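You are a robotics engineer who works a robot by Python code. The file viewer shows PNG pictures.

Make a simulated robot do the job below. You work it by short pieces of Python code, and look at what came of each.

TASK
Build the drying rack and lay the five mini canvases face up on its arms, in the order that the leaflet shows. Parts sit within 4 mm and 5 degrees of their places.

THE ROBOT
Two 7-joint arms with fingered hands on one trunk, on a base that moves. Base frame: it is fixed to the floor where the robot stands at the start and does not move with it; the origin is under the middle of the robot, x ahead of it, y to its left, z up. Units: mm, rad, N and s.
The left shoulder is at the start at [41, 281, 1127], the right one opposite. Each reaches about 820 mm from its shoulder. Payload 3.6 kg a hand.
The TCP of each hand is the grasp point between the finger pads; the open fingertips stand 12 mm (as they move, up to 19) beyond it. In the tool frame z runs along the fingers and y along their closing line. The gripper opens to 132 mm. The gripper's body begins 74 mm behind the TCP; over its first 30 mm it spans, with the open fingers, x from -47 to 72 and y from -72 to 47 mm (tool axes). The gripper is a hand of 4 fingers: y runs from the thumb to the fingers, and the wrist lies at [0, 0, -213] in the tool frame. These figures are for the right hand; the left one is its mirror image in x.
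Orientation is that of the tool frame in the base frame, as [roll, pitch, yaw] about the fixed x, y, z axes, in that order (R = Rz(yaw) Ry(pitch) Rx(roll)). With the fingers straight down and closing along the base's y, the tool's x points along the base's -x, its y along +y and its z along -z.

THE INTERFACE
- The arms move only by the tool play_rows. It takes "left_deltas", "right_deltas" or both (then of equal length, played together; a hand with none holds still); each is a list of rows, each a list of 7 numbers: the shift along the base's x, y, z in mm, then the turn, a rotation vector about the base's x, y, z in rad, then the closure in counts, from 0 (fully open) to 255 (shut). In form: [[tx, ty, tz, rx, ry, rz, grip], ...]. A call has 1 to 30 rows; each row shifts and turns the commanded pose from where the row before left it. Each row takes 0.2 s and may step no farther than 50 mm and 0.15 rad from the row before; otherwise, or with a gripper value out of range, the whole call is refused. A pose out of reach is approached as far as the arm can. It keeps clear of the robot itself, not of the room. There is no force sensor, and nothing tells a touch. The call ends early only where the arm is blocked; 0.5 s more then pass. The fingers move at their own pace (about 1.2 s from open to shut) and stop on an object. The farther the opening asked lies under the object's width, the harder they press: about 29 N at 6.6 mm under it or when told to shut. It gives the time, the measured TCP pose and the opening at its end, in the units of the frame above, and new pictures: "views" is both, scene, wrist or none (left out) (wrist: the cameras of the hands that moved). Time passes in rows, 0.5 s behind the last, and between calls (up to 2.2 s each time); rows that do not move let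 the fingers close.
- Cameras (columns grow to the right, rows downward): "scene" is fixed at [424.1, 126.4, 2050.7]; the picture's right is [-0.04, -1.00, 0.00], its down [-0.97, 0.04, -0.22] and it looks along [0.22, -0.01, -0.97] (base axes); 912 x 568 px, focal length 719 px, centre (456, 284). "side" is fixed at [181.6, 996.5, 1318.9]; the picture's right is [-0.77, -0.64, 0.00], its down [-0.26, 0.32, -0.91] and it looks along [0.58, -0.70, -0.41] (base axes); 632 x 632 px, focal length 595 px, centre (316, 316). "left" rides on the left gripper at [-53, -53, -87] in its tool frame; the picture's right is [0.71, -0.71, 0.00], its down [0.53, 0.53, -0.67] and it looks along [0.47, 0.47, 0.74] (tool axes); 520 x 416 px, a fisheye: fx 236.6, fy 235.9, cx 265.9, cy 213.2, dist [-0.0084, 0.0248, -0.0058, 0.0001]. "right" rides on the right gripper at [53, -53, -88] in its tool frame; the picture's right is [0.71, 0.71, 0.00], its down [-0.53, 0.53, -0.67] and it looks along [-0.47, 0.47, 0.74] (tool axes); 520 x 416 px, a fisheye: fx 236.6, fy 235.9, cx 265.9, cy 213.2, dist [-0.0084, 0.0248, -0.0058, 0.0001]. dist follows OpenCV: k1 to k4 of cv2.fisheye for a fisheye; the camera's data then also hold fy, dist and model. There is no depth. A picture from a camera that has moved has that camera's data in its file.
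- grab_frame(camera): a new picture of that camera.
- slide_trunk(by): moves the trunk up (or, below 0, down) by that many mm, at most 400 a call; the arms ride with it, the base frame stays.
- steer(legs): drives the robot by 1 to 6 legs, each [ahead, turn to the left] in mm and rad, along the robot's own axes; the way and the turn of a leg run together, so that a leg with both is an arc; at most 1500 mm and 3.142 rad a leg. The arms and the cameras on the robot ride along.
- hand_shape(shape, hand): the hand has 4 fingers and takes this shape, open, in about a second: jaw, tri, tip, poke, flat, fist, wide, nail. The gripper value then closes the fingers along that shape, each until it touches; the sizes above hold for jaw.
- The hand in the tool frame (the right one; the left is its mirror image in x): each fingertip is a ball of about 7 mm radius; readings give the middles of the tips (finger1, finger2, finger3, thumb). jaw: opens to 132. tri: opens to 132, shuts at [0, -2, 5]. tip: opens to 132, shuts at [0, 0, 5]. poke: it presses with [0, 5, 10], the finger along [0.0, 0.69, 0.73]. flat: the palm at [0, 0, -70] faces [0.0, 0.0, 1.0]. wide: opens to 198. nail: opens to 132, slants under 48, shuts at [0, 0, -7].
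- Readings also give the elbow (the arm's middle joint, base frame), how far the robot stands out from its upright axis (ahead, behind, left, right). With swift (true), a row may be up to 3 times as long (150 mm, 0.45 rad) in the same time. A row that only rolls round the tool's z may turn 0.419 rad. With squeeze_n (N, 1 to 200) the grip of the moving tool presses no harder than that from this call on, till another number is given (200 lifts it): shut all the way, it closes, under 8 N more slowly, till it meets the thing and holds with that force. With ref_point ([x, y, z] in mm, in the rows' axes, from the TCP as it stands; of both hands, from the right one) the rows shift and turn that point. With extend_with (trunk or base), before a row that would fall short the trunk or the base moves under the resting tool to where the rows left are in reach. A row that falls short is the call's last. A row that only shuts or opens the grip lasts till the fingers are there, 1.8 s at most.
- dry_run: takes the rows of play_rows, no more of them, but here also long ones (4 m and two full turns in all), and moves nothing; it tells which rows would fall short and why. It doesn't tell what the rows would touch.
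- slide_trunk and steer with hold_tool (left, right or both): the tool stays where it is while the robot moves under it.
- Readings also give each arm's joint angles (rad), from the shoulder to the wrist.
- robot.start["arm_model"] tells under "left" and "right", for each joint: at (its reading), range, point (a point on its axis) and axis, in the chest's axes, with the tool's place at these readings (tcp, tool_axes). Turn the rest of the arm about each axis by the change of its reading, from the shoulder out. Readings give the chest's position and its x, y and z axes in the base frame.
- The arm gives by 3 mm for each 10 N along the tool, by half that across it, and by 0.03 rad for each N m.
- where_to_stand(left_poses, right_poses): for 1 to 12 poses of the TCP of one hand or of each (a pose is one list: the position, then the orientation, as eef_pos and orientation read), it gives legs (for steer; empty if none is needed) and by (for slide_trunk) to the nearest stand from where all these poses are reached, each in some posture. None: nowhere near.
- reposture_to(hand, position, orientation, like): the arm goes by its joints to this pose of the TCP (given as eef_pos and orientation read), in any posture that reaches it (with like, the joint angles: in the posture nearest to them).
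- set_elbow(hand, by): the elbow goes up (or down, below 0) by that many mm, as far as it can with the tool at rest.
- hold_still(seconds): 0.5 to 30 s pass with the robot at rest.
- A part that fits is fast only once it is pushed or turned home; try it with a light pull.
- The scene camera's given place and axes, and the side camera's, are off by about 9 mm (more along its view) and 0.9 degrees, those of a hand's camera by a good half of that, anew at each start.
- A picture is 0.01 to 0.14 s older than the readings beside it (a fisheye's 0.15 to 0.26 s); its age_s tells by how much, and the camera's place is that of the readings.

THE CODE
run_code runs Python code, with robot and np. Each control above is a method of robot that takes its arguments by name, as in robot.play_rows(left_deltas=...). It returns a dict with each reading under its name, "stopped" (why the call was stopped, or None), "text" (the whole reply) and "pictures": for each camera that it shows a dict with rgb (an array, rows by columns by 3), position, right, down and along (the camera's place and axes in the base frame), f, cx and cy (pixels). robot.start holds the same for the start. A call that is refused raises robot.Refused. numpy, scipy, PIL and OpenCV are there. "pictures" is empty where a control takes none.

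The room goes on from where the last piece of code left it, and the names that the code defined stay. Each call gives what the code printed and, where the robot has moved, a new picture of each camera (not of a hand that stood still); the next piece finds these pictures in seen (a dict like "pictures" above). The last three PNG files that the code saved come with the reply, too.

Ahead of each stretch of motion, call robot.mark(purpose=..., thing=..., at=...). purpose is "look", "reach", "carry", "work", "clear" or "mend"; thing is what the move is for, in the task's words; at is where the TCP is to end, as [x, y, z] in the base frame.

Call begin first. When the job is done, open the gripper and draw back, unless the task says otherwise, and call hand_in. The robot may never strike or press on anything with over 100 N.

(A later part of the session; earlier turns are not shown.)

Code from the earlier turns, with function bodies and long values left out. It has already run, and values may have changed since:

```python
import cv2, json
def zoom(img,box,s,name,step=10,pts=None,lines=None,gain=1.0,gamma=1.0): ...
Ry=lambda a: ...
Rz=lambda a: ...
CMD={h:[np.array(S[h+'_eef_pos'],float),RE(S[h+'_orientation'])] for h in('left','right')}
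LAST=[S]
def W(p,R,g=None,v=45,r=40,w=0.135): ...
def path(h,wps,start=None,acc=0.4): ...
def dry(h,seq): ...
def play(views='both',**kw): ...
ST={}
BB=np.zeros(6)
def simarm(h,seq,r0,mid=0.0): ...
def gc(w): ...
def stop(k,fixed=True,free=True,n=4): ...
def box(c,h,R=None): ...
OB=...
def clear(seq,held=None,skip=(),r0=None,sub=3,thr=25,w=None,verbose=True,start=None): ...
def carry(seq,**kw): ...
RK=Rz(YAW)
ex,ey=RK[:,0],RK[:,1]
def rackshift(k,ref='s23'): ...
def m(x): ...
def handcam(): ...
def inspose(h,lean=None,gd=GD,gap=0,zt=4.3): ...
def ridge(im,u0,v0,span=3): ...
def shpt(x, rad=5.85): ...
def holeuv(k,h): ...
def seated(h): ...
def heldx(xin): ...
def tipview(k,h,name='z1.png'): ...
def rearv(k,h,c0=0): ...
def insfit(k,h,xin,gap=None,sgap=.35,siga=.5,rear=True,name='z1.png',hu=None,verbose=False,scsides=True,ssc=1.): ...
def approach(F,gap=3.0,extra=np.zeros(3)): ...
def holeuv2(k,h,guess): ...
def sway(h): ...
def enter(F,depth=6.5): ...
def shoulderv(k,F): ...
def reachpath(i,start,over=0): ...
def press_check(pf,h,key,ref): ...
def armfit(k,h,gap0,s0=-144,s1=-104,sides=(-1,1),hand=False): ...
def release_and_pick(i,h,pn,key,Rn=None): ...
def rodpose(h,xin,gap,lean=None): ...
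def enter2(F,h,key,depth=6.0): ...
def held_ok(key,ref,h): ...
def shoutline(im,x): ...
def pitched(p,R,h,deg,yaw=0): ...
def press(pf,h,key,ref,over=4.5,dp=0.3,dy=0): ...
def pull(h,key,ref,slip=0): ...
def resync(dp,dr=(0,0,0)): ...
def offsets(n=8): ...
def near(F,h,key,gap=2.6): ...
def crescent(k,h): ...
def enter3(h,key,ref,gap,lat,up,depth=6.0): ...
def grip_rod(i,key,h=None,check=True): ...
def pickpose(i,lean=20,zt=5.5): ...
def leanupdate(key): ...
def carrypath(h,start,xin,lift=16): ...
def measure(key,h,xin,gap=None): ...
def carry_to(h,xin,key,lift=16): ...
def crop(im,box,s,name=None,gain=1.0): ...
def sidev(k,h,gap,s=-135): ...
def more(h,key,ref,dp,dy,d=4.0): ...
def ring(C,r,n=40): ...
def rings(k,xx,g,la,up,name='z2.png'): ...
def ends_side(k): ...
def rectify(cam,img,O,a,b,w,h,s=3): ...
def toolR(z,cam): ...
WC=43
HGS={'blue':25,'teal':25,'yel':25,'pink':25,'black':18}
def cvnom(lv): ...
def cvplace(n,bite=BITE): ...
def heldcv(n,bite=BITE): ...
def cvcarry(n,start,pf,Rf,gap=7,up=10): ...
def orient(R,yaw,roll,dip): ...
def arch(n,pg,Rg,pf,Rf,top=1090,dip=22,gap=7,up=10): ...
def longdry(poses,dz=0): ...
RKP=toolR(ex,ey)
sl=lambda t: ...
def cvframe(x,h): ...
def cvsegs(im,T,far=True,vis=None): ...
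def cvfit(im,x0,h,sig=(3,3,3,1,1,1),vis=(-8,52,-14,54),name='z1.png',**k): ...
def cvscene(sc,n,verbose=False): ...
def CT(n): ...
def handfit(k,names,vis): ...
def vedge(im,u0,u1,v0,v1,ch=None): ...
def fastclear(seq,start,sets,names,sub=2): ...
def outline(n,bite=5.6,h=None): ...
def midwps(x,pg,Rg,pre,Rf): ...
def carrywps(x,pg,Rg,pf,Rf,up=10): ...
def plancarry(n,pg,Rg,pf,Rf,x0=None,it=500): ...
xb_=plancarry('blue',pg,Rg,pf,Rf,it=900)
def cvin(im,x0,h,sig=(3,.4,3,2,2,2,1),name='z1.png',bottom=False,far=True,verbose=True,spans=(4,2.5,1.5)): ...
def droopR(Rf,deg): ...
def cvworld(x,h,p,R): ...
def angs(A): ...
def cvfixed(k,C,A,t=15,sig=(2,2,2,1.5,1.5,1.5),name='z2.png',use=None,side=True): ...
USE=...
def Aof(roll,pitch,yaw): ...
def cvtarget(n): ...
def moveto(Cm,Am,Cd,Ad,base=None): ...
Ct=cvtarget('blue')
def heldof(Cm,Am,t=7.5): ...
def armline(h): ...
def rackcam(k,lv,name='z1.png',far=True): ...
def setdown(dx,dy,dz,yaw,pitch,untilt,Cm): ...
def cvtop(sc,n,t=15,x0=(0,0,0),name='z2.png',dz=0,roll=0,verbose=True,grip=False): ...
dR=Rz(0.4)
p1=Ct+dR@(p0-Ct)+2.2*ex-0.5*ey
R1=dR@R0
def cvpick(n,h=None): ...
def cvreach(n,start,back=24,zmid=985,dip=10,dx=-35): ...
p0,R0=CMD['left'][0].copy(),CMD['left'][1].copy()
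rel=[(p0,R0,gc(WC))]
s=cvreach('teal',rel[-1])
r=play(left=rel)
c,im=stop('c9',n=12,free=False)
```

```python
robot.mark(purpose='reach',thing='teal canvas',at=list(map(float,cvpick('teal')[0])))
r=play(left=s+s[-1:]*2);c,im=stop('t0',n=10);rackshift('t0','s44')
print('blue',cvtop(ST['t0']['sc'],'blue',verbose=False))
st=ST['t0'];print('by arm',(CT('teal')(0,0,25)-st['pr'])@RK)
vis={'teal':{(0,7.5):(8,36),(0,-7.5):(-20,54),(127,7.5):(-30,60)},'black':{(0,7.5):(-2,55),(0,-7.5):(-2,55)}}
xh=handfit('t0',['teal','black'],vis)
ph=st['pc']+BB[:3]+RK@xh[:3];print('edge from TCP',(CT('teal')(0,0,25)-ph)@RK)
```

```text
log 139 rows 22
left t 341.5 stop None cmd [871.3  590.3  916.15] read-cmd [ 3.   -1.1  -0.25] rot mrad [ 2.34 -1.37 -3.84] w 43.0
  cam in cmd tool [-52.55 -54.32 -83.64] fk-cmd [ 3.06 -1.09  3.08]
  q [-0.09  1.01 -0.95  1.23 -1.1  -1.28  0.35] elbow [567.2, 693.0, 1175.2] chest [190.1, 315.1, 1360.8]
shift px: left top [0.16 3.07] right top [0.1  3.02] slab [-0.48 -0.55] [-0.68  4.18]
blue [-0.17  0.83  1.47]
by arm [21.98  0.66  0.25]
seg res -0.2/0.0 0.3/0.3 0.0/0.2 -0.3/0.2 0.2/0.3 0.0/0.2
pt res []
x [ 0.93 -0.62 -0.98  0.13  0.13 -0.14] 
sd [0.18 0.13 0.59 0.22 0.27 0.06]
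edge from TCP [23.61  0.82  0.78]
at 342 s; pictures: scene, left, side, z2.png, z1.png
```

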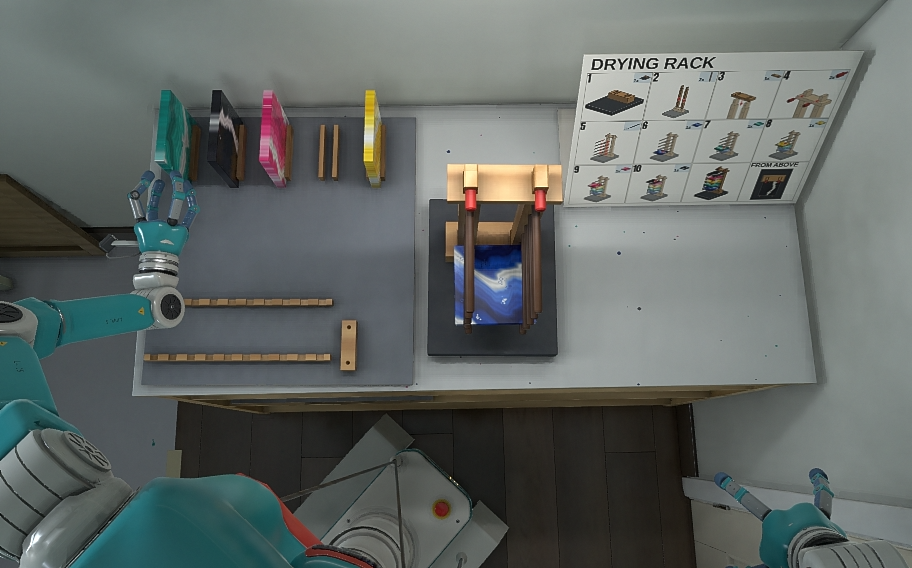

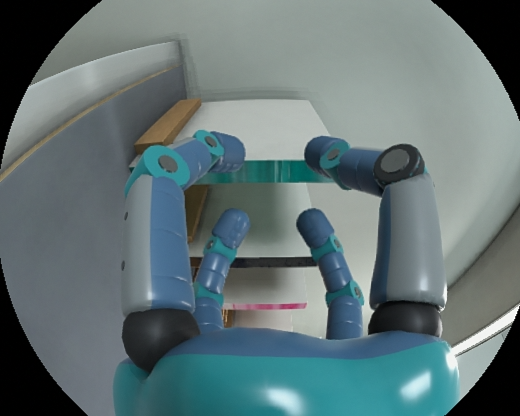

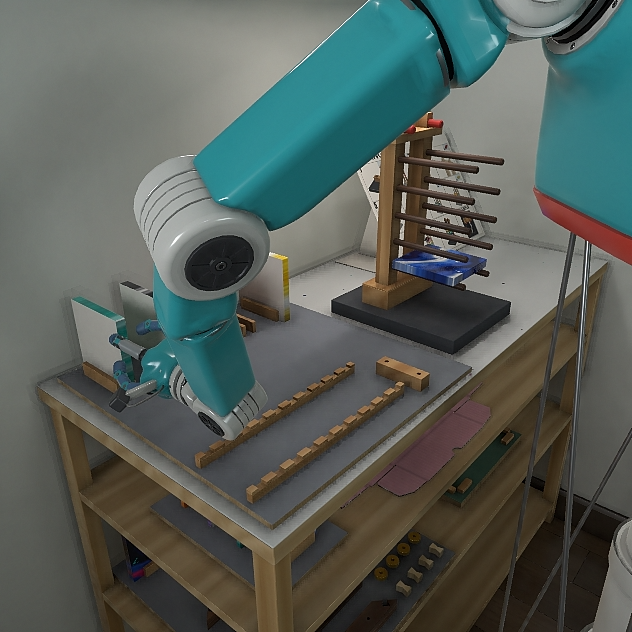

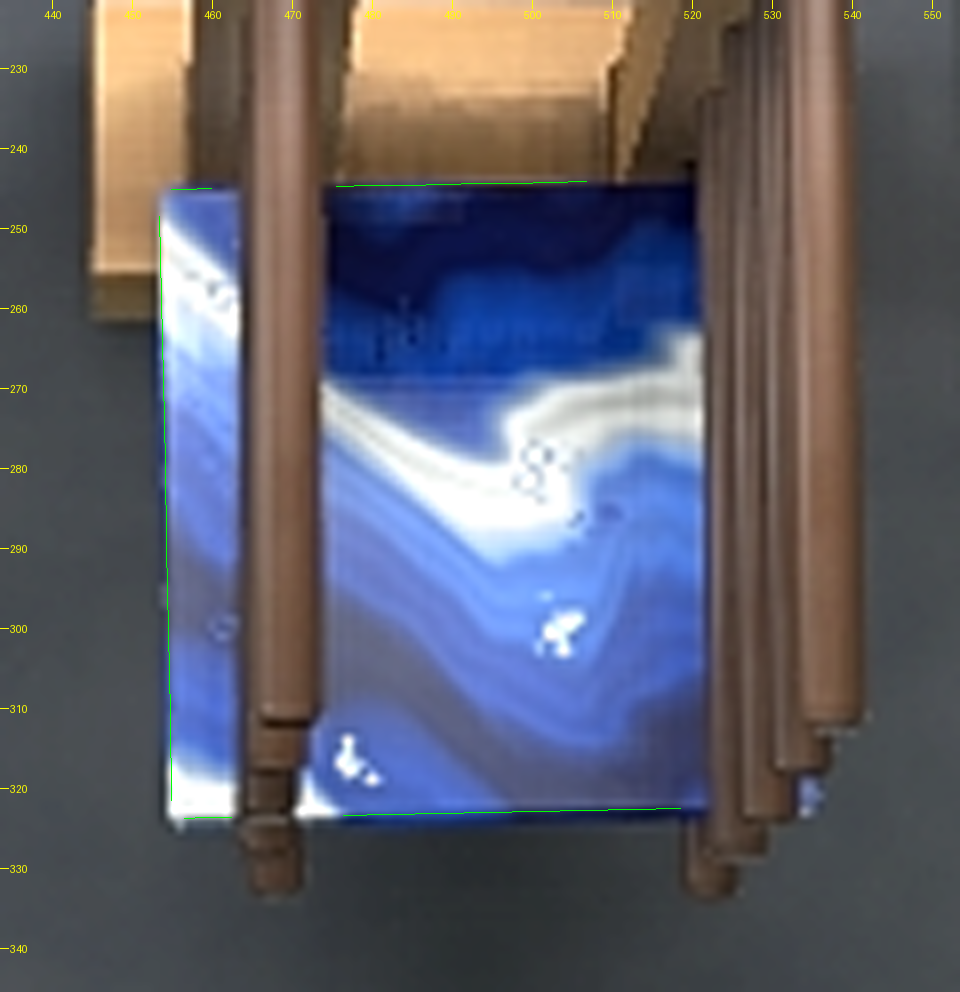

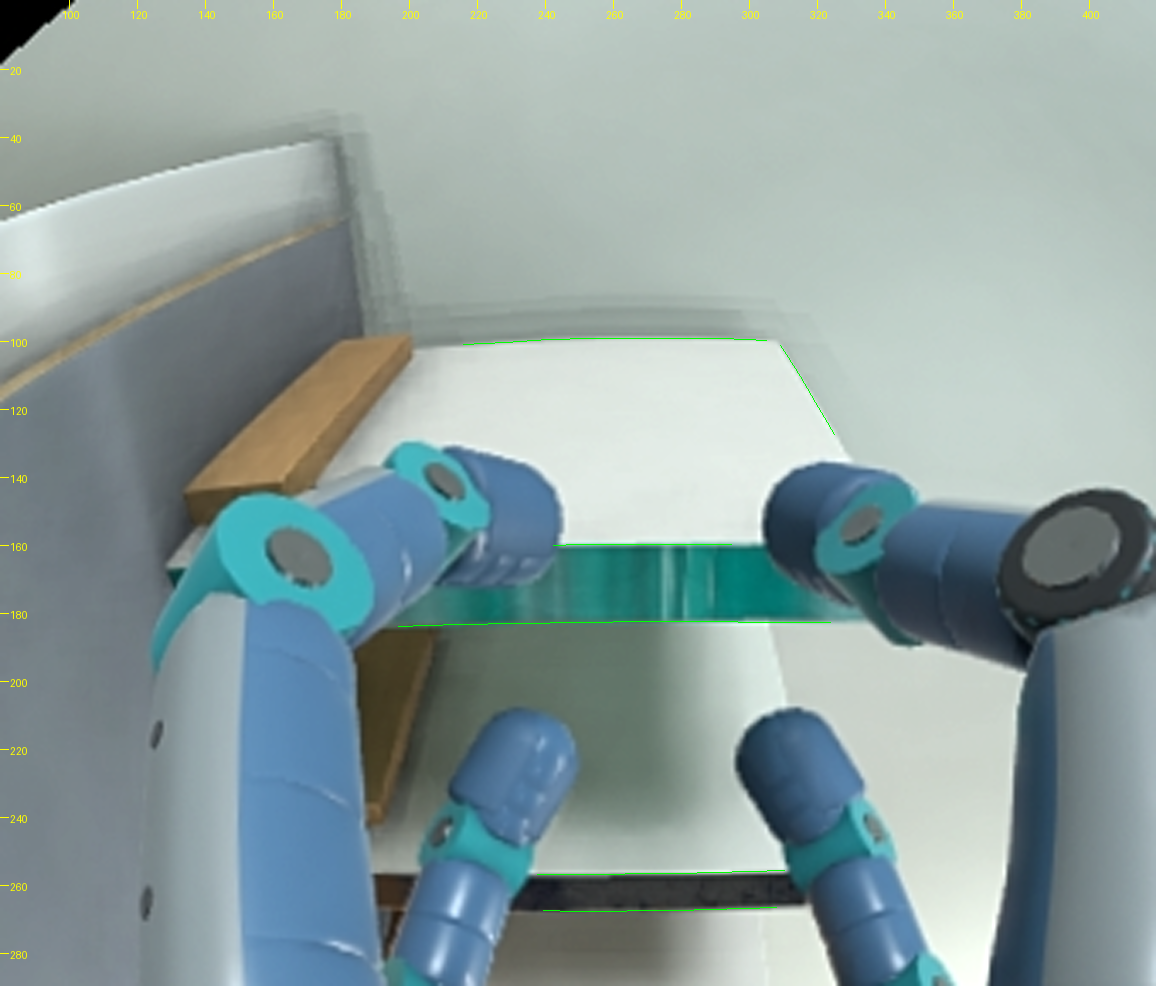

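```python
def cvin_adv(n,key,dx,dy,dz=0):
    p0,R0=CMD['left'][0].copy(),CMD['left'][1].copy()
    s=path('left',[W(p0+dx*ex+dy*ey+[0,0,dz],R0,v=14)]);r=play(left=s+s[-1:]*2);c,im=stop(key,n=10)
    print('strip',vedge(im,266,280,181,196,STRIPCH),vedge(im,266,280,205,219,STRIPCH),'(blue had 187.7 212.2)','by arm',(CT(n)(0,0,HGS[n])-ST[key]['pr'])@RK)
    x=cvin(im,[-1.1,0,0,0,0,0,15],HGS[n],sig=(3,1.5,3,1,1,1,.05));return x
STRIPCH=1
x=cvin_adv('teal','t1',24.0,1.1)
```

```text
log 140 rows 6
left t 342.8 stop None cmd [895.33 590.48 916.15] read-cmd [ 2.77 -0.68 -0.35] rot mrad [ 2.34 -1.37 -3.84] w 43.0
  cam in cmd tool [-53.25 -52.75 -84.54] fk-cmd [ 2.63 -1.49  2.2 ]
  q [-0.04  1.   -0.95  1.14 -1.1  -1.22  0.39] elbow [572.7, 681.2, 1171.0] chest [190.1, 315.1, 1360.8]
strip 188.76 212.47 (blue had 187.7 212.2) by arm [-1.78 -0.84  0.35]
seg res 0.1/0.1 -0.2/0.6 0.0/0.5 1.4/0.0 0.0/0.1 -0.0/0.1 0.0/0.6
pt res []
x [ 0.58 -1.73  1.61  0.7  -0.09 -0.38 14.98] 
sd [0.17 0.14 0.53 0.09 0.32 0.25 0.05]
at 343 s; pictures: scene, left, side, z1.png
```

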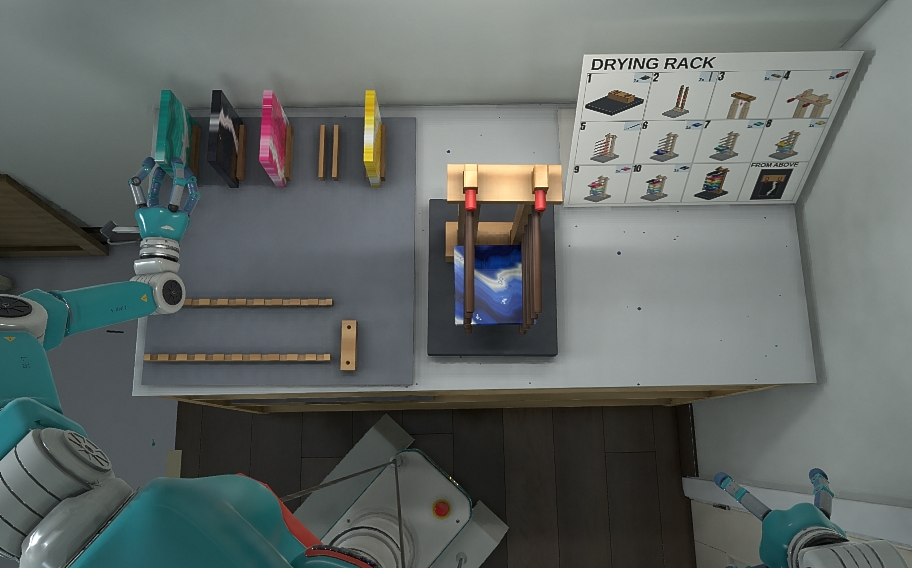

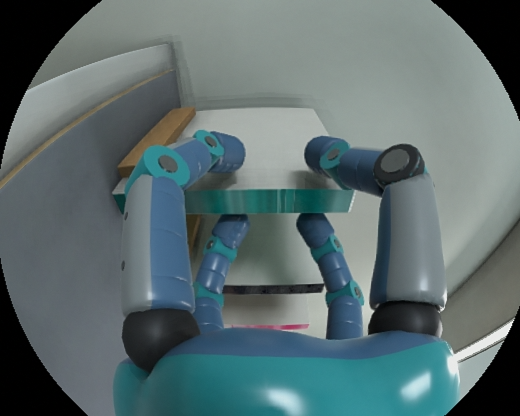

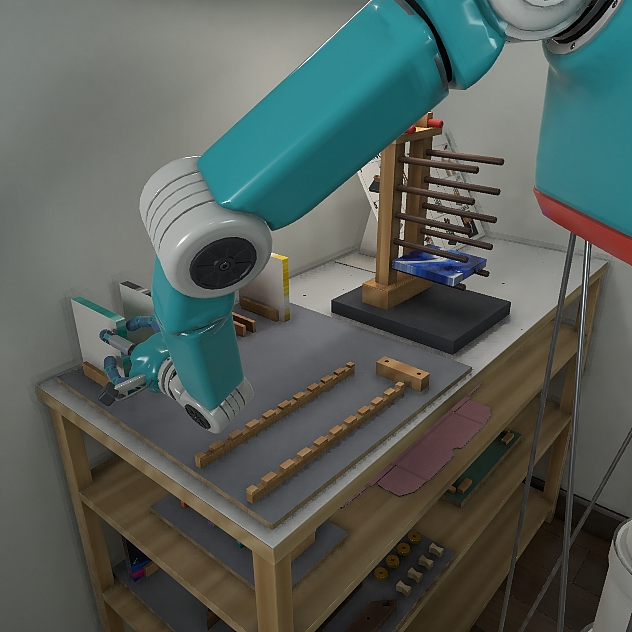

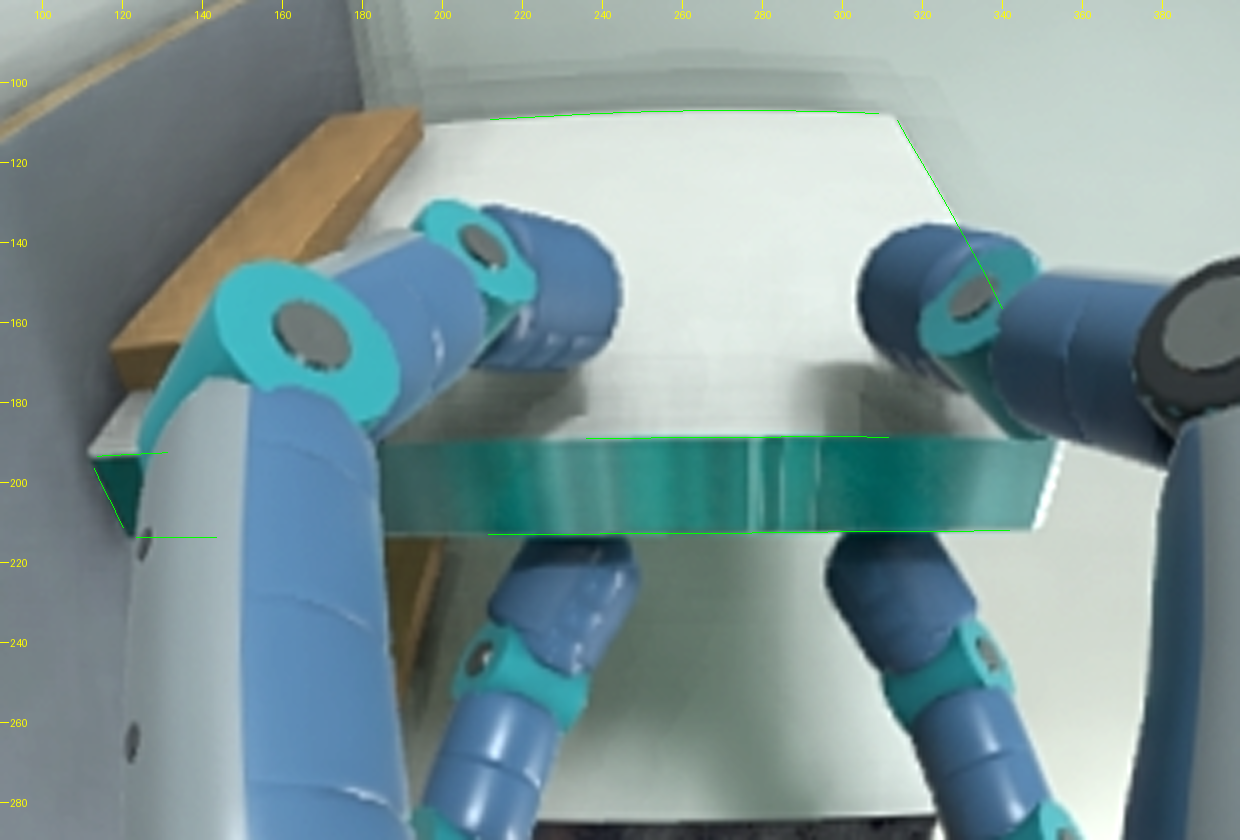

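```python
xref=cvin(ST['c1']['img'],[-1.1,0,0,0,0,0,15],25,sig=(3,1.5,3,1,1,1,.05),name=None,verbose=False);print('blue before closing, same fit',xref)
assert abs(x[0]-xref[0])<1.3,x-xref
def cvclose(n,key):
    p0,R0=CMD['left'][0].copy(),CMD['left'][1].copy()
    r=play(left=[(p0,R0,255)]*2,squeeze_n=7);c,im=stop(key,n=10);print(r['left_fingertips'])
    return cvin(im,[-1.5,-.8,0,0,0,0,13],HGS[n])
xc=cvclose('teal','t2')
```

```text
blue before closing, same fit [-0.22 -0.69 -0.02  0.67  0.09 -0.1  14.99]
log 141 rows 2
left t 344.3 stop None cmd [895.33 590.48 916.15] read-cmd [ 2.77 -0.48 -0.35] rot mrad [ 4.34 -1.45 -2.84] w 22.3
  cam in cmd tool [-53.32 -52.82 -84.45] fk-cmd [ 1.95 -0.58  1.52]
  q [-0.04  1.   -0.95  1.14 -1.1  -1.22  0.39] elbow [578.5, 681.5, 1171.9] chest [190.2, 315.1, 1360.8]
[[-15.7, -0.6, 5.2], [-0.5, 15.3, 4.9], [14.0, 0.8, 4.0], [-0.1, -17.3, 4.2]]
seg res 0.1/0.5 -0.1/0.1 -0.1/0.3 0.1/0.1 0.0/0.1 0.0/0.3 -0.0/0.2
pt res []
x [-0.01  0.2   2.21  0.21  0.26 -0.68 12.75] 
sd [0.16 0.13 0.43 0.09 0.27 0.22 0.1 ]
at 344 s; pictures: scene, left, side, z1.png
```

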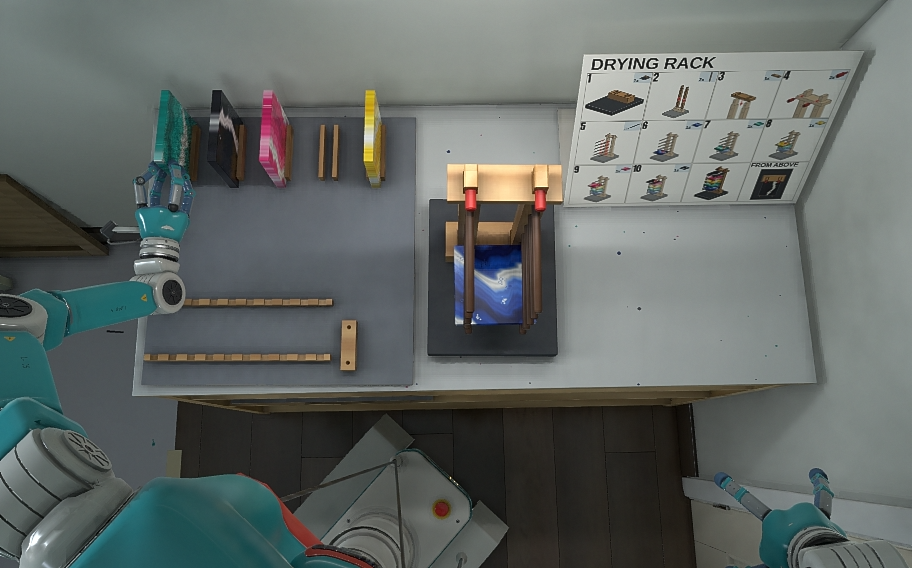

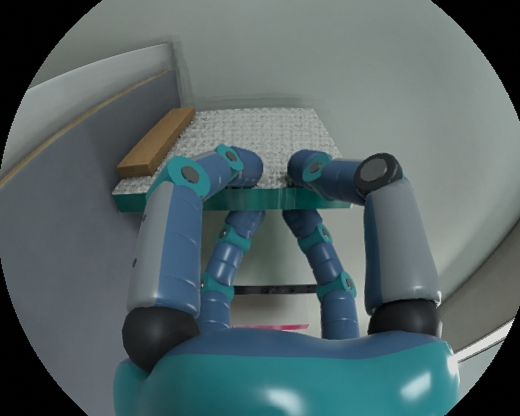

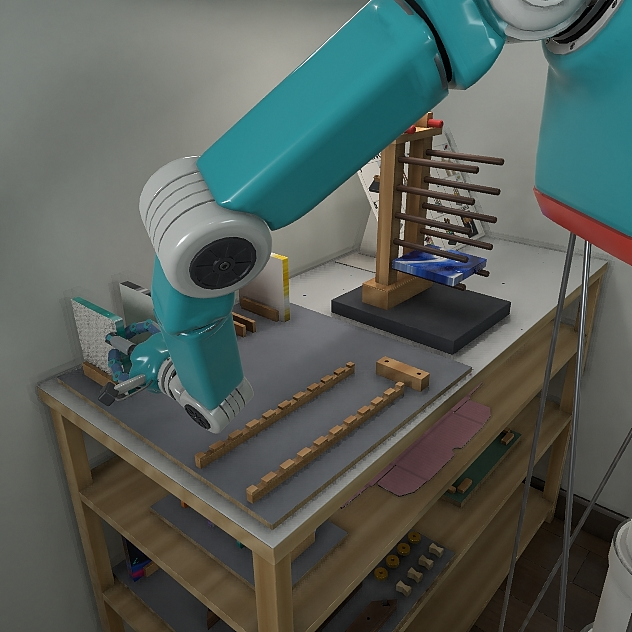

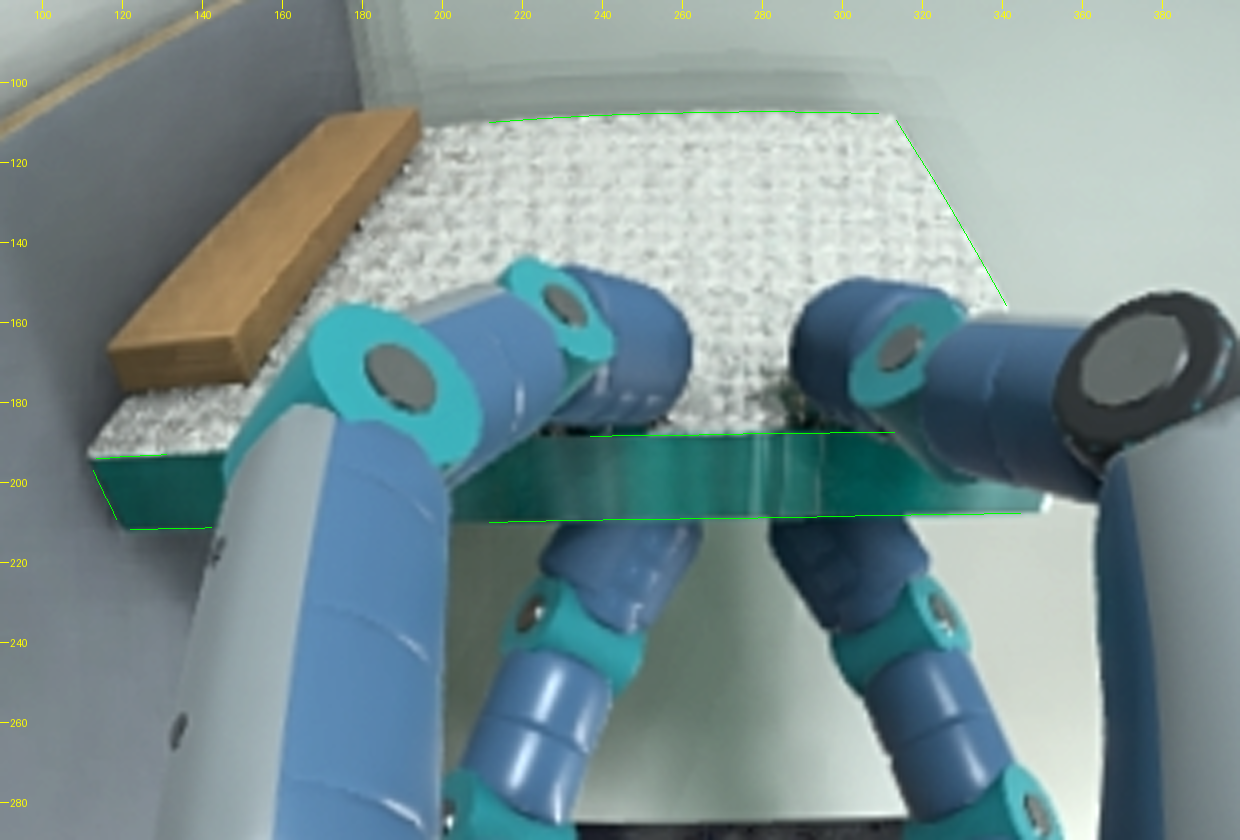

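```python
def cvplan(n,x0,it=700):
    pg,Rg=CMD['left'][0].copy(),CMD['left'][1].copy();pf,Rf=cvplace(n,5.5)
    x=plancarry(n,pg,Rg,pf,Rf,x0=x0,it=it);print(x.reshape(3,6).round());return pg,Rg,pf,Rf,x
def cvway(n,pg,Rg,pf,Rf,x,start,tilt=3.3):
    pre=pf+140*ey-10*ex+[0,0,13.5];Rp=Rz(1.0)@RK@Ry(-1.0)@RK.T@droopR(Rf,tilt)
    wp=[W(pg+[0,0,40],Rg,v=16,r=8)]+midwps(x+np.tile([0,0,6,0,0,0],3),pg,Rg,pre,Rf)+[W(pre,Rp,w=.13)]
    s=path('left',wp,start=start);s+=s[-1:]*2
    clear(s,held=heldcv(n,5.5),w=20,skip=(n,'slot'+n,'table'),thr=30,start=start)
    Q=np.array([a[0] for a in simarm('left',s,LAST[0],0)]);print('J6 max %.2f'%Q[:,5].max(),'largest step %.2f'%np.abs(np.diff(Q,axis=0)).max())
    print(dry('left',s));return s
DIP=np.array([3,11,9.])
PL=cvplan('teal',xb_.copy())
s=cvway('teal',*PL,start=(PL[0],PL[1],255))
for q,a in zip(s,simarm('left',s,LAST[0],0)): print(q[0].round(),q[1][:,2].round(2),a[0].round(2))
```

```text
cost 62.9 -> 19.1
[[-130.   52.   55.   12.   15.    5.]
 [-158.   92.   57.   22.   27.   11.]
 [ -74.   64.   45.   68.   70.   10.]]
rows 22 {('hand', 'railF'): (17.3, 0), ('arm', 'table'): (30.1, 0), ('arm', 'railF'): (11.5, 0), ('arm', 'railN'): (48.5, 0), ('held', 'slotblack'): (25.3, 5), ('held', 'black'): (20.6, 5), ('held', 'postL'): (25.3, 19), ('held', 'armL3'): (26.9, 21)} 
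 margins [0.73 1.15 1.18 0.55 0.56 0.63 0.54] ikerr 0.0 qend [ 0.41  1.14 -1.39  1.49 -2.28 -0.98  2.45] elbow [ 658.  624. 1227.]
J6 max -0.81 largest step 0.20
every row is in reach
[895. 590. 922.] [ 1.   -0.04  0.  ] [-0.05  1.02 -0.94  1.18 -1.09 -1.23  0.37]
[895. 590. 935.] [ 1.   -0.04  0.  ] [-0.07  1.06 -0.93  1.25 -1.06 -1.24  0.34]
[895. 590. 952.] [ 1.   -0.04 -0.  ] [-0.1   1.11 -0.91  1.33 -1.04 -1.25  0.31]
[855. 589. 959.] [ 0.99 -0.1  -0.03] [-0.19  1.17 -0.91  1.5  -1.07 -1.3   0.36]
[810. 588. 962.] [ 0.98 -0.17 -0.06] [-0.29  1.22 -0.93  1.63 -1.14 -1.35  0.45]
[767. 584. 966.] [ 0.96 -0.25 -0.09] [-0.36  1.25 -0.96  1.74 -1.22 -1.39  0.53]
[743. 569. 970.] [ 0.93 -0.33 -0.14] [-0.4   1.29 -0.98  1.83 -1.26 -1.36  0.62]
[728. 549. 974.] [ 0.89 -0.41 -0.19] [-0.4   1.33 -1.    1.89 -1.3  -1.3   0.7 ]
[721. 524. 977.] [ 0.84 -0.5  -0.22] [-0.38  1.36 -1.01  1.93 -1.34 -1.23  0.79]
[718. 498. 980.] [ 0.77 -0.59 -0.24] [-0.34  1.39 -1.02  1.95 -1.39 -1.14  0.89]
[715. 472. 983.] [ 0.7  -0.67 -0.25] [-0.3   1.41 -1.03  1.96 -1.45 -1.05  1.01]
[711. 446. 986.] [ 0.62 -0.75 -0.25] [-0.25  1.42 -1.04  1.95 -1.53 -0.97  1.15]
[708. 420. 989.] [ 0.53 -0.81 -0.24] [-0.19  1.41 -1.05  1.94 -1.63 -0.9   1.31]
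[705. 394. 991.] [ 0.44 -0.87 -0.21] [-0.12  1.4  -1.07  1.9  -1.74 -0.85  1.5 ]
[702. 367. 994.] [ 0.35 -0.92 -0.18] [-0.04  1.37 -1.11  1.86 -1.87 -0.81  1.69]
[701. 340. 996.] [ 0.26 -0.96 -0.13] [ 0.05  1.34 -1.15  1.8  -2.   -0.81  1.89]
[700. 313. 998.] [ 0.17 -0.98 -0.08] [ 0.16  1.29 -1.2   1.72 -2.12 -0.83  2.09]
[ 700.  286. 1000.] [ 0.08 -1.   -0.02] [ 0.26  1.22 -1.26  1.63 -2.22 -0.87  2.27]
[ 700.  264. 1001.] [ 0.01 -1.    0.03] [ 0.33  1.17 -1.3   1.54 -2.3  -0.93  2.41]
[ 700.  253. 1002.] [-0.02 -1.    0.06] [ 0.37  1.13 -1.32  1.49 -2.33 -0.96  2.48]
[ 700.  253. 1002.] [-0.02 -1.    0.06] [ 0.37  1.13 -1.32  1.49 -2.33 -0.96  2.48]
[ 700.  253. 1002.] [-0.02 -1.    0.06] [ 0.37  1.13 -1.32  1.49 -2.33 -0.96  2.48]
at 344 s; pictures: scene, side
```

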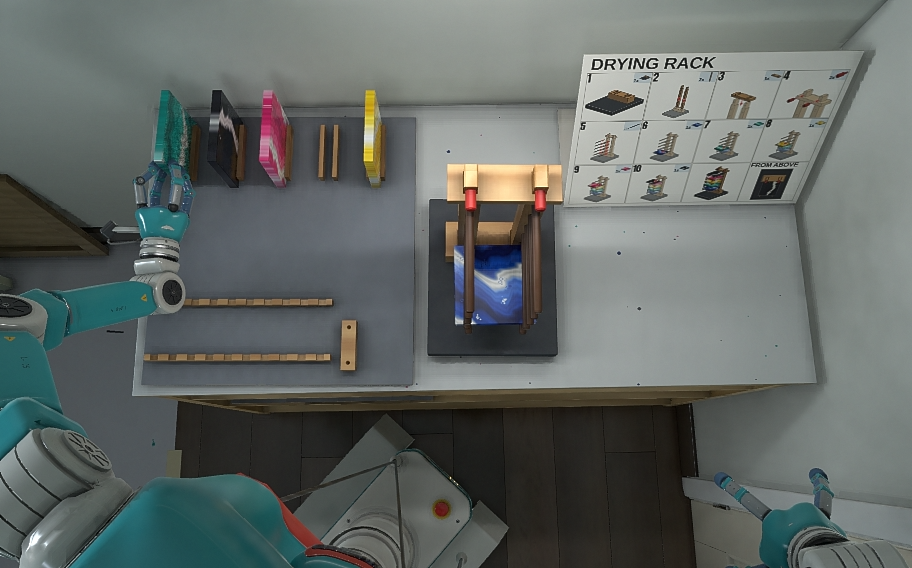

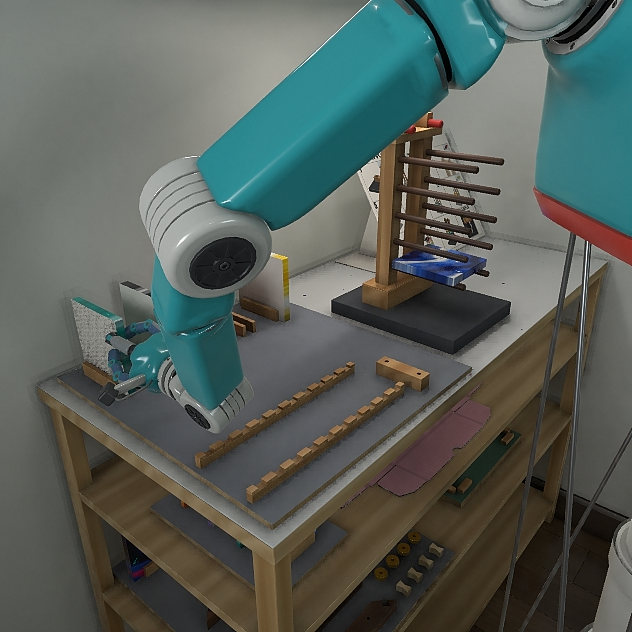

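```python
def cvlift(n,key,xc):
    pg,Rg,pf=PL[:3];robot.mark(purpose='carry',thing=NAME[n],at=list(map(float,pf)))
    r=carry([(pg+[0,0,z],Rg,255) for z in (4,10,16,16,16)]);c,im=stop(key,n=8)
    x=cvin(im,xc+[0,0,0,0,2,0,0],HGS[n]);print(r['left_fingertips']);return x
NAME={'blue':'blue canvas','teal':'teal canvas','yel':'yellow canvas','pink':'pink canvas','black':'black canvas'}
xc=cvlift('teal','t3',xc)
```

```text
log 142 rows 5
left t 345.5 stop None cmd [895.33 590.48 932.15] read-cmd [ 3.07 -1.58  0.45] rot mrad [ 4.4  -0.03 -4.26] w 21.8
  cam in cmd tool [-51.22 -52.43 -83.48] fk-cmd [ 2.84 -1.73  2.71]
  q [-0.07  1.05 -0.93  1.24 -1.07 -1.23  0.34] elbow [580.1, 691.5, 1188.7] chest [190.2, 315.1, 1360.8]
seg res 0.0/0.7 -0.1/0.2 -0.0/0.4 0.1/0.6 0.0/0.1 0.0/0.2 0.0/0.1
pt res []
x [-0.37  0.04  3.44  0.44  1.72 -0.74 12.87] 
sd [0.16 0.13 0.42 0.09 0.27 0.22 0.11]
[[-15.7, -0.6, 5.2], [-0.5, 15.3, 4.9], [14.4, 0.1, 3.8], [-0.1, -17.3, 4.2]]
at 346 s; pictures: scene, left, side, z1.png
```

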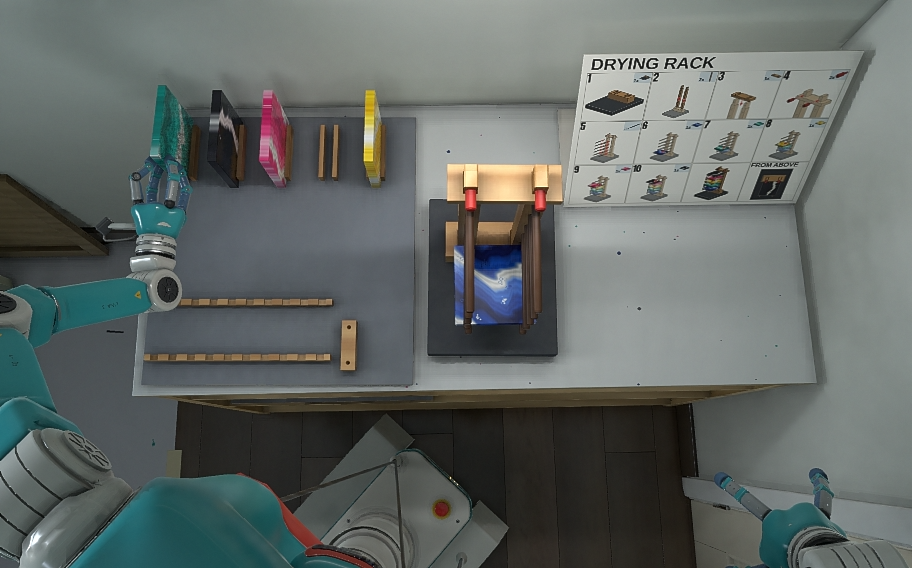

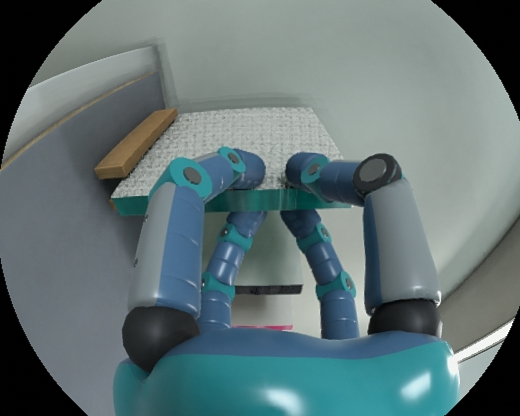

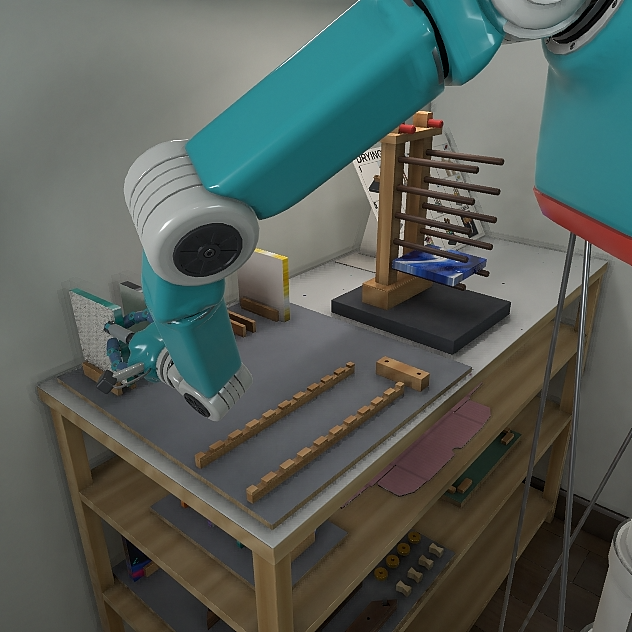

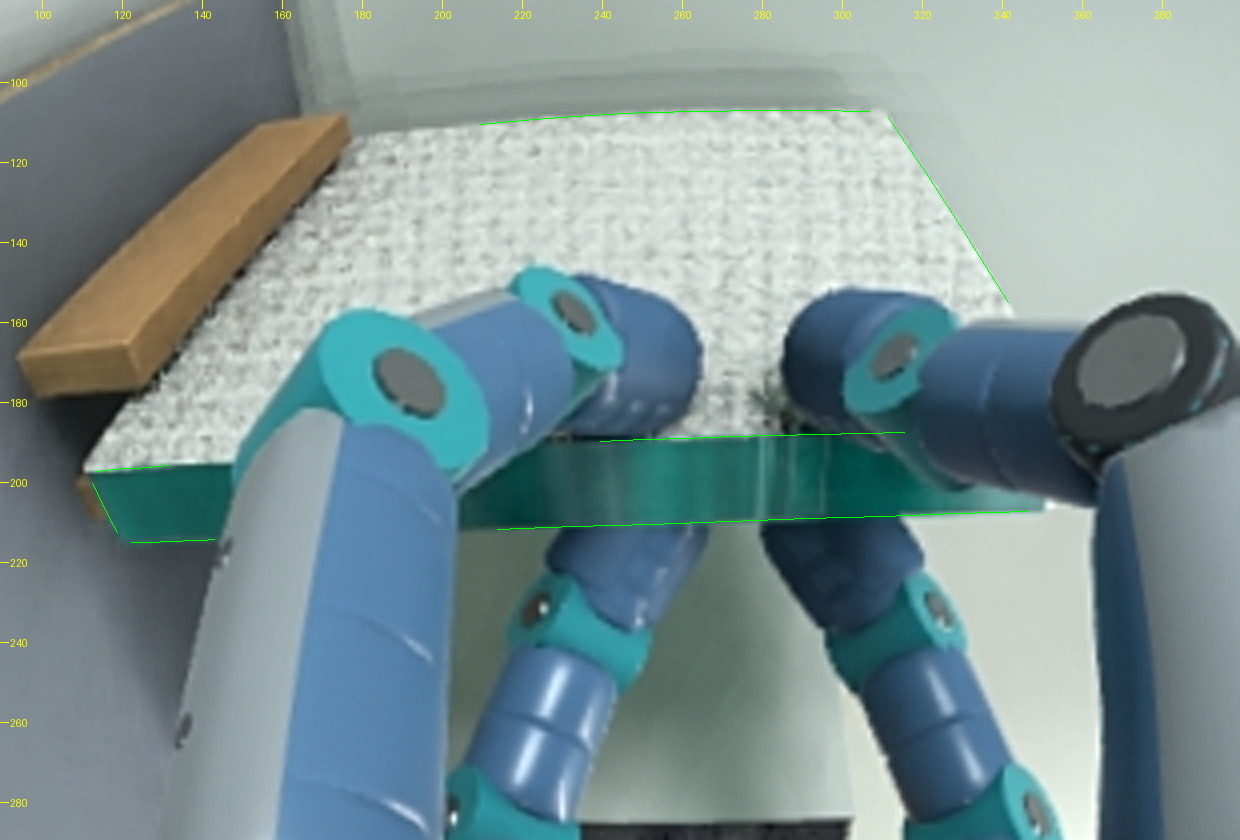

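```python
def cvgo(n,key,xc):
    s=cvway(n,*PL,start=(*CMD['left'],255));t=dry('left',s);assert t.startswith('every'),t
    r=carry(s);c,im=stop(key,n=10);st=ST[key];print(r['left_fingertips'])
    x=cvin(im,[xc[0],xc[1]-1,xc[2]-1,5.2,1,.4,13],HGS[n],bottom=True,spans=(6,3,2,1.5))
    C,A_=cvworld(x,HGS[n],st['p'],st['R']);Ct=cvtarget(n);print('by hand camera',(C-Ct)@RK,angs(A_))
    C2,A2=cvfixed(key,C,A_,t=13,use=USE);print('fixed',(C2-Ct)@RK,angs(A2));return x,(C,A_),(C2,A2)
xc,M1,M2=cvgo('teal','t4',xc)
```

```text
rows 21 {('arm', 'table'): (46.1, 0), ('arm', 'railF'): (27.5, 0), ('arm', 'railN'): (59.8, 0), ('held', 'slotblack'): (25.3, 4), ('held', 'black'): (20.5, 4), ('held', 'postL'): (25.3, 18), ('held', 'armL3'): (26.9, 20)} 
 margins [0.74 1.15 1.18 0.55 0.57 0.63 0.54] ikerr 0.0 qend [ 0.41  1.14 -1.39  1.49 -2.28 -0.98  2.45] elbow [ 658.  624. 1228.]
J6 max -0.81 largest step 0.20
every row is in reach
log 143 rows 21
left t 350.2 stop None cmd [ 700.23  253.27 1002.1 ] read-cmd [ 2.37 -1.57  0.1 ] rot mrad [ 6.96  0.4  -0.7 ] w 21.5
  cam in cmd tool [-49.92 -55.89 -85.01] fk-cmd [ 2.22 -1.69  2.39]
  q [ 0.37  1.14 -1.32  1.5  -2.33 -0.95  2.49] elbow [652.1, 631.0, 1226.0] chest [190.3, 314.9, 1361.5]
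[[-15.7, -0.6, 5.2], [0.1, 13.7, 4.2], [13.5, -0.6, 3.3], [0.3, -16.9, 4.0]]
seg res -0.2/1.0 -0.3/0.5 -0.1/0.6 -0.0/0.0 -0.4/0.3 0.2/0.9 -0.1/1.1 -0.1/0.5 0.7/0.4
pt res []
x [ 2.43 -2.06 -2.86  5.13 -1.33 -2.29 13.74] 
sd [0.24 0.2  0.45 0.12 0.21 0.2  0.15]
by hand camera [ -8.51 135.8   14.91] [2.18 1.32 2.35]
seg res -0.1/0.2 0.3/0.4 -0.1/0.2 0.0/0.1 -0.4/0.3 -0.4/0.8 -0.0/0.2
pt res []
x [ 4.51  3.16 -1.21 -2.24 -0.62 -1.29] 
sd [0.15 0.13 0.22 0.22 0.28 0.16]
fixed [ -4.   138.97  13.7 ] [-0.06  0.72  1.05]
at 350 s; pictures: scene, left, side, z1.png, z2.png
```

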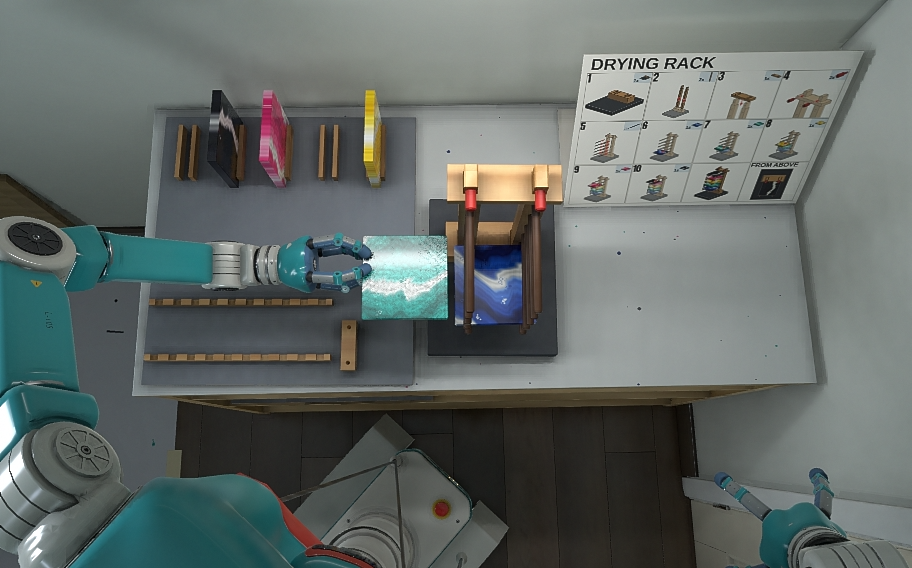

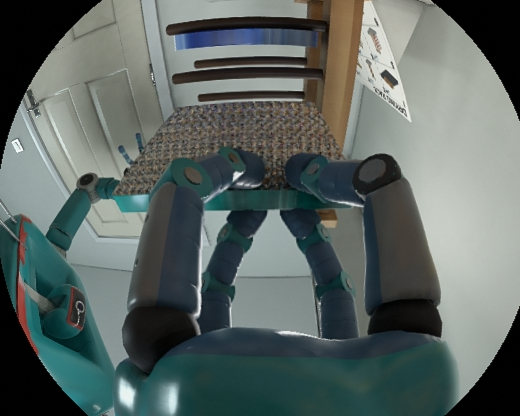

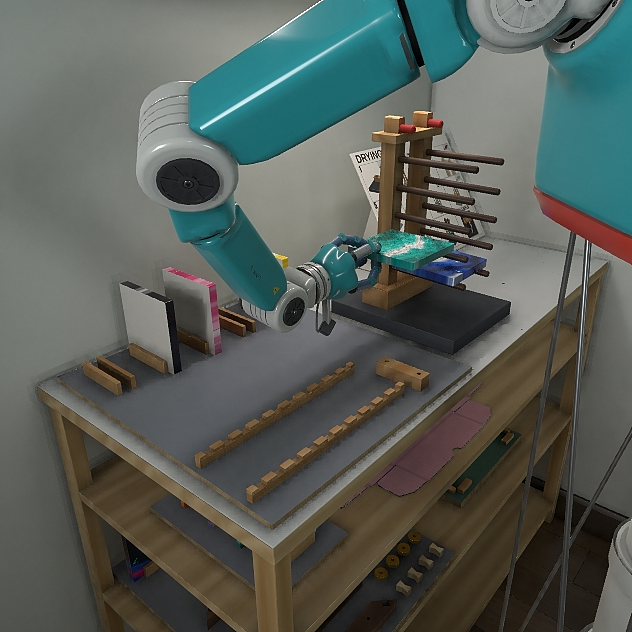

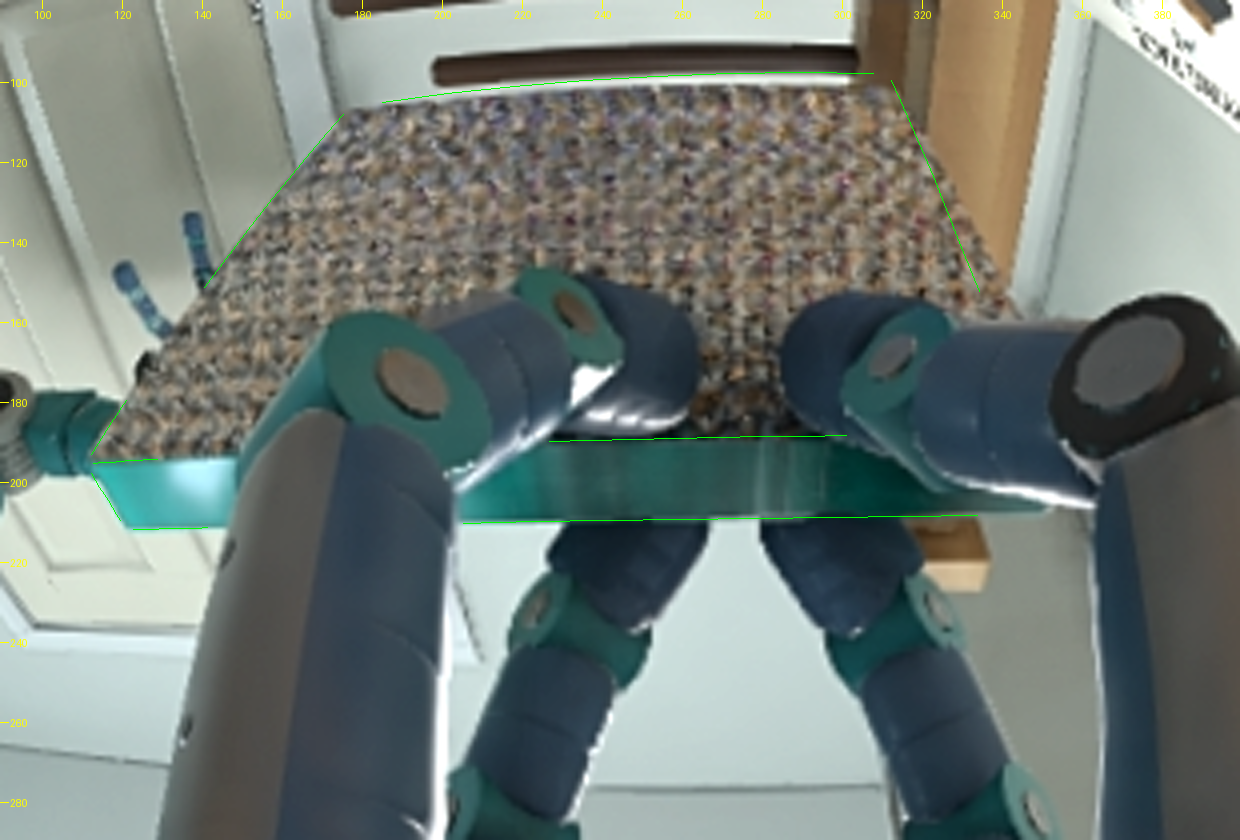

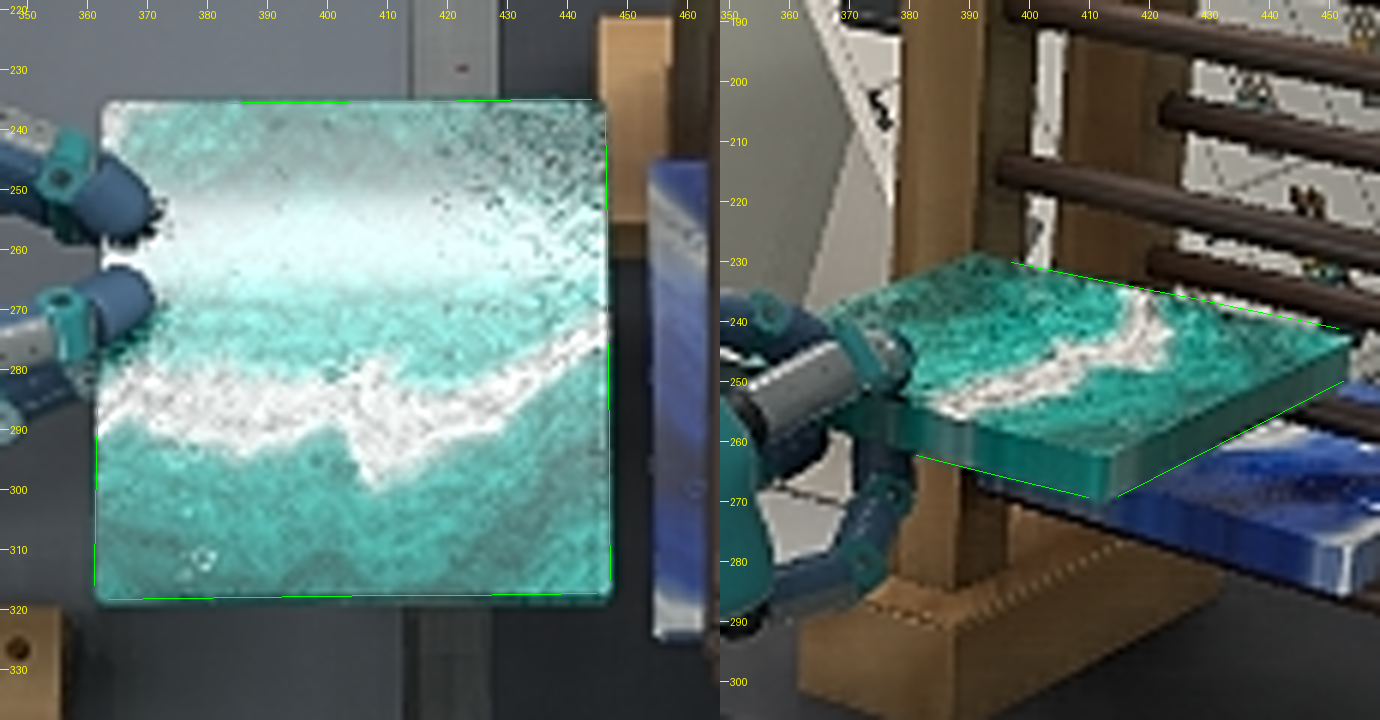

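```python
im=ST['t4']['img'];imb=cv2.medianBlur(im,5)
xc=cvin(imb,[0,-.7,2.5,3.8,1,0,13],25,bottom=True,spans=(2,1.5,1.2))
st=ST['t4'];Ct=cvtarget('teal');C,A_=cvworld(xc,25,st['p'],st['R']);print('by hand camera',(C-Ct)@RK,angs(A_))
C2,A2=cvfixed('t4',M2[0],Aof(0.8,0.3,1.0),t=13,use=USE,sig=(2,2,2,.3,1,1));print('fixed',(C2-Ct)@RK,angs(A2))
```

```text
seg res 0.1/0.6 -0.4/0.1 -0.1/0.6 0.1/0.1 -1.0/0.4 0.0/0.3 -0.1/0.6 -0.2/0.4 0.8/0.1
pt res []
x [-0.11 -0.06  2.69  3.32  0.81 -0.27 12.56] 
sd [0.22 0.18 0.36 0.1  0.19 0.17 0.13]
by hand camera [ -5.4  139.23  13.87] [ 0.44 -0.69  0.14]
seg res -0.1/0.2 0.3/0.4 -0.1/0.2 0.0/0.1 -0.3/0.3 -0.6/0.8 0.0/0.2
pt res []
x [ 0.03  0.02 -0.01 -0.72  0.3   0.05] 
sd [0.14 0.13 0.21 0.21 0.27 0.16]
fixed [ -3.97 138.99  13.69] [0.08 0.61 1.05]
at 350 s; pictures: z1.png, z2.png
```

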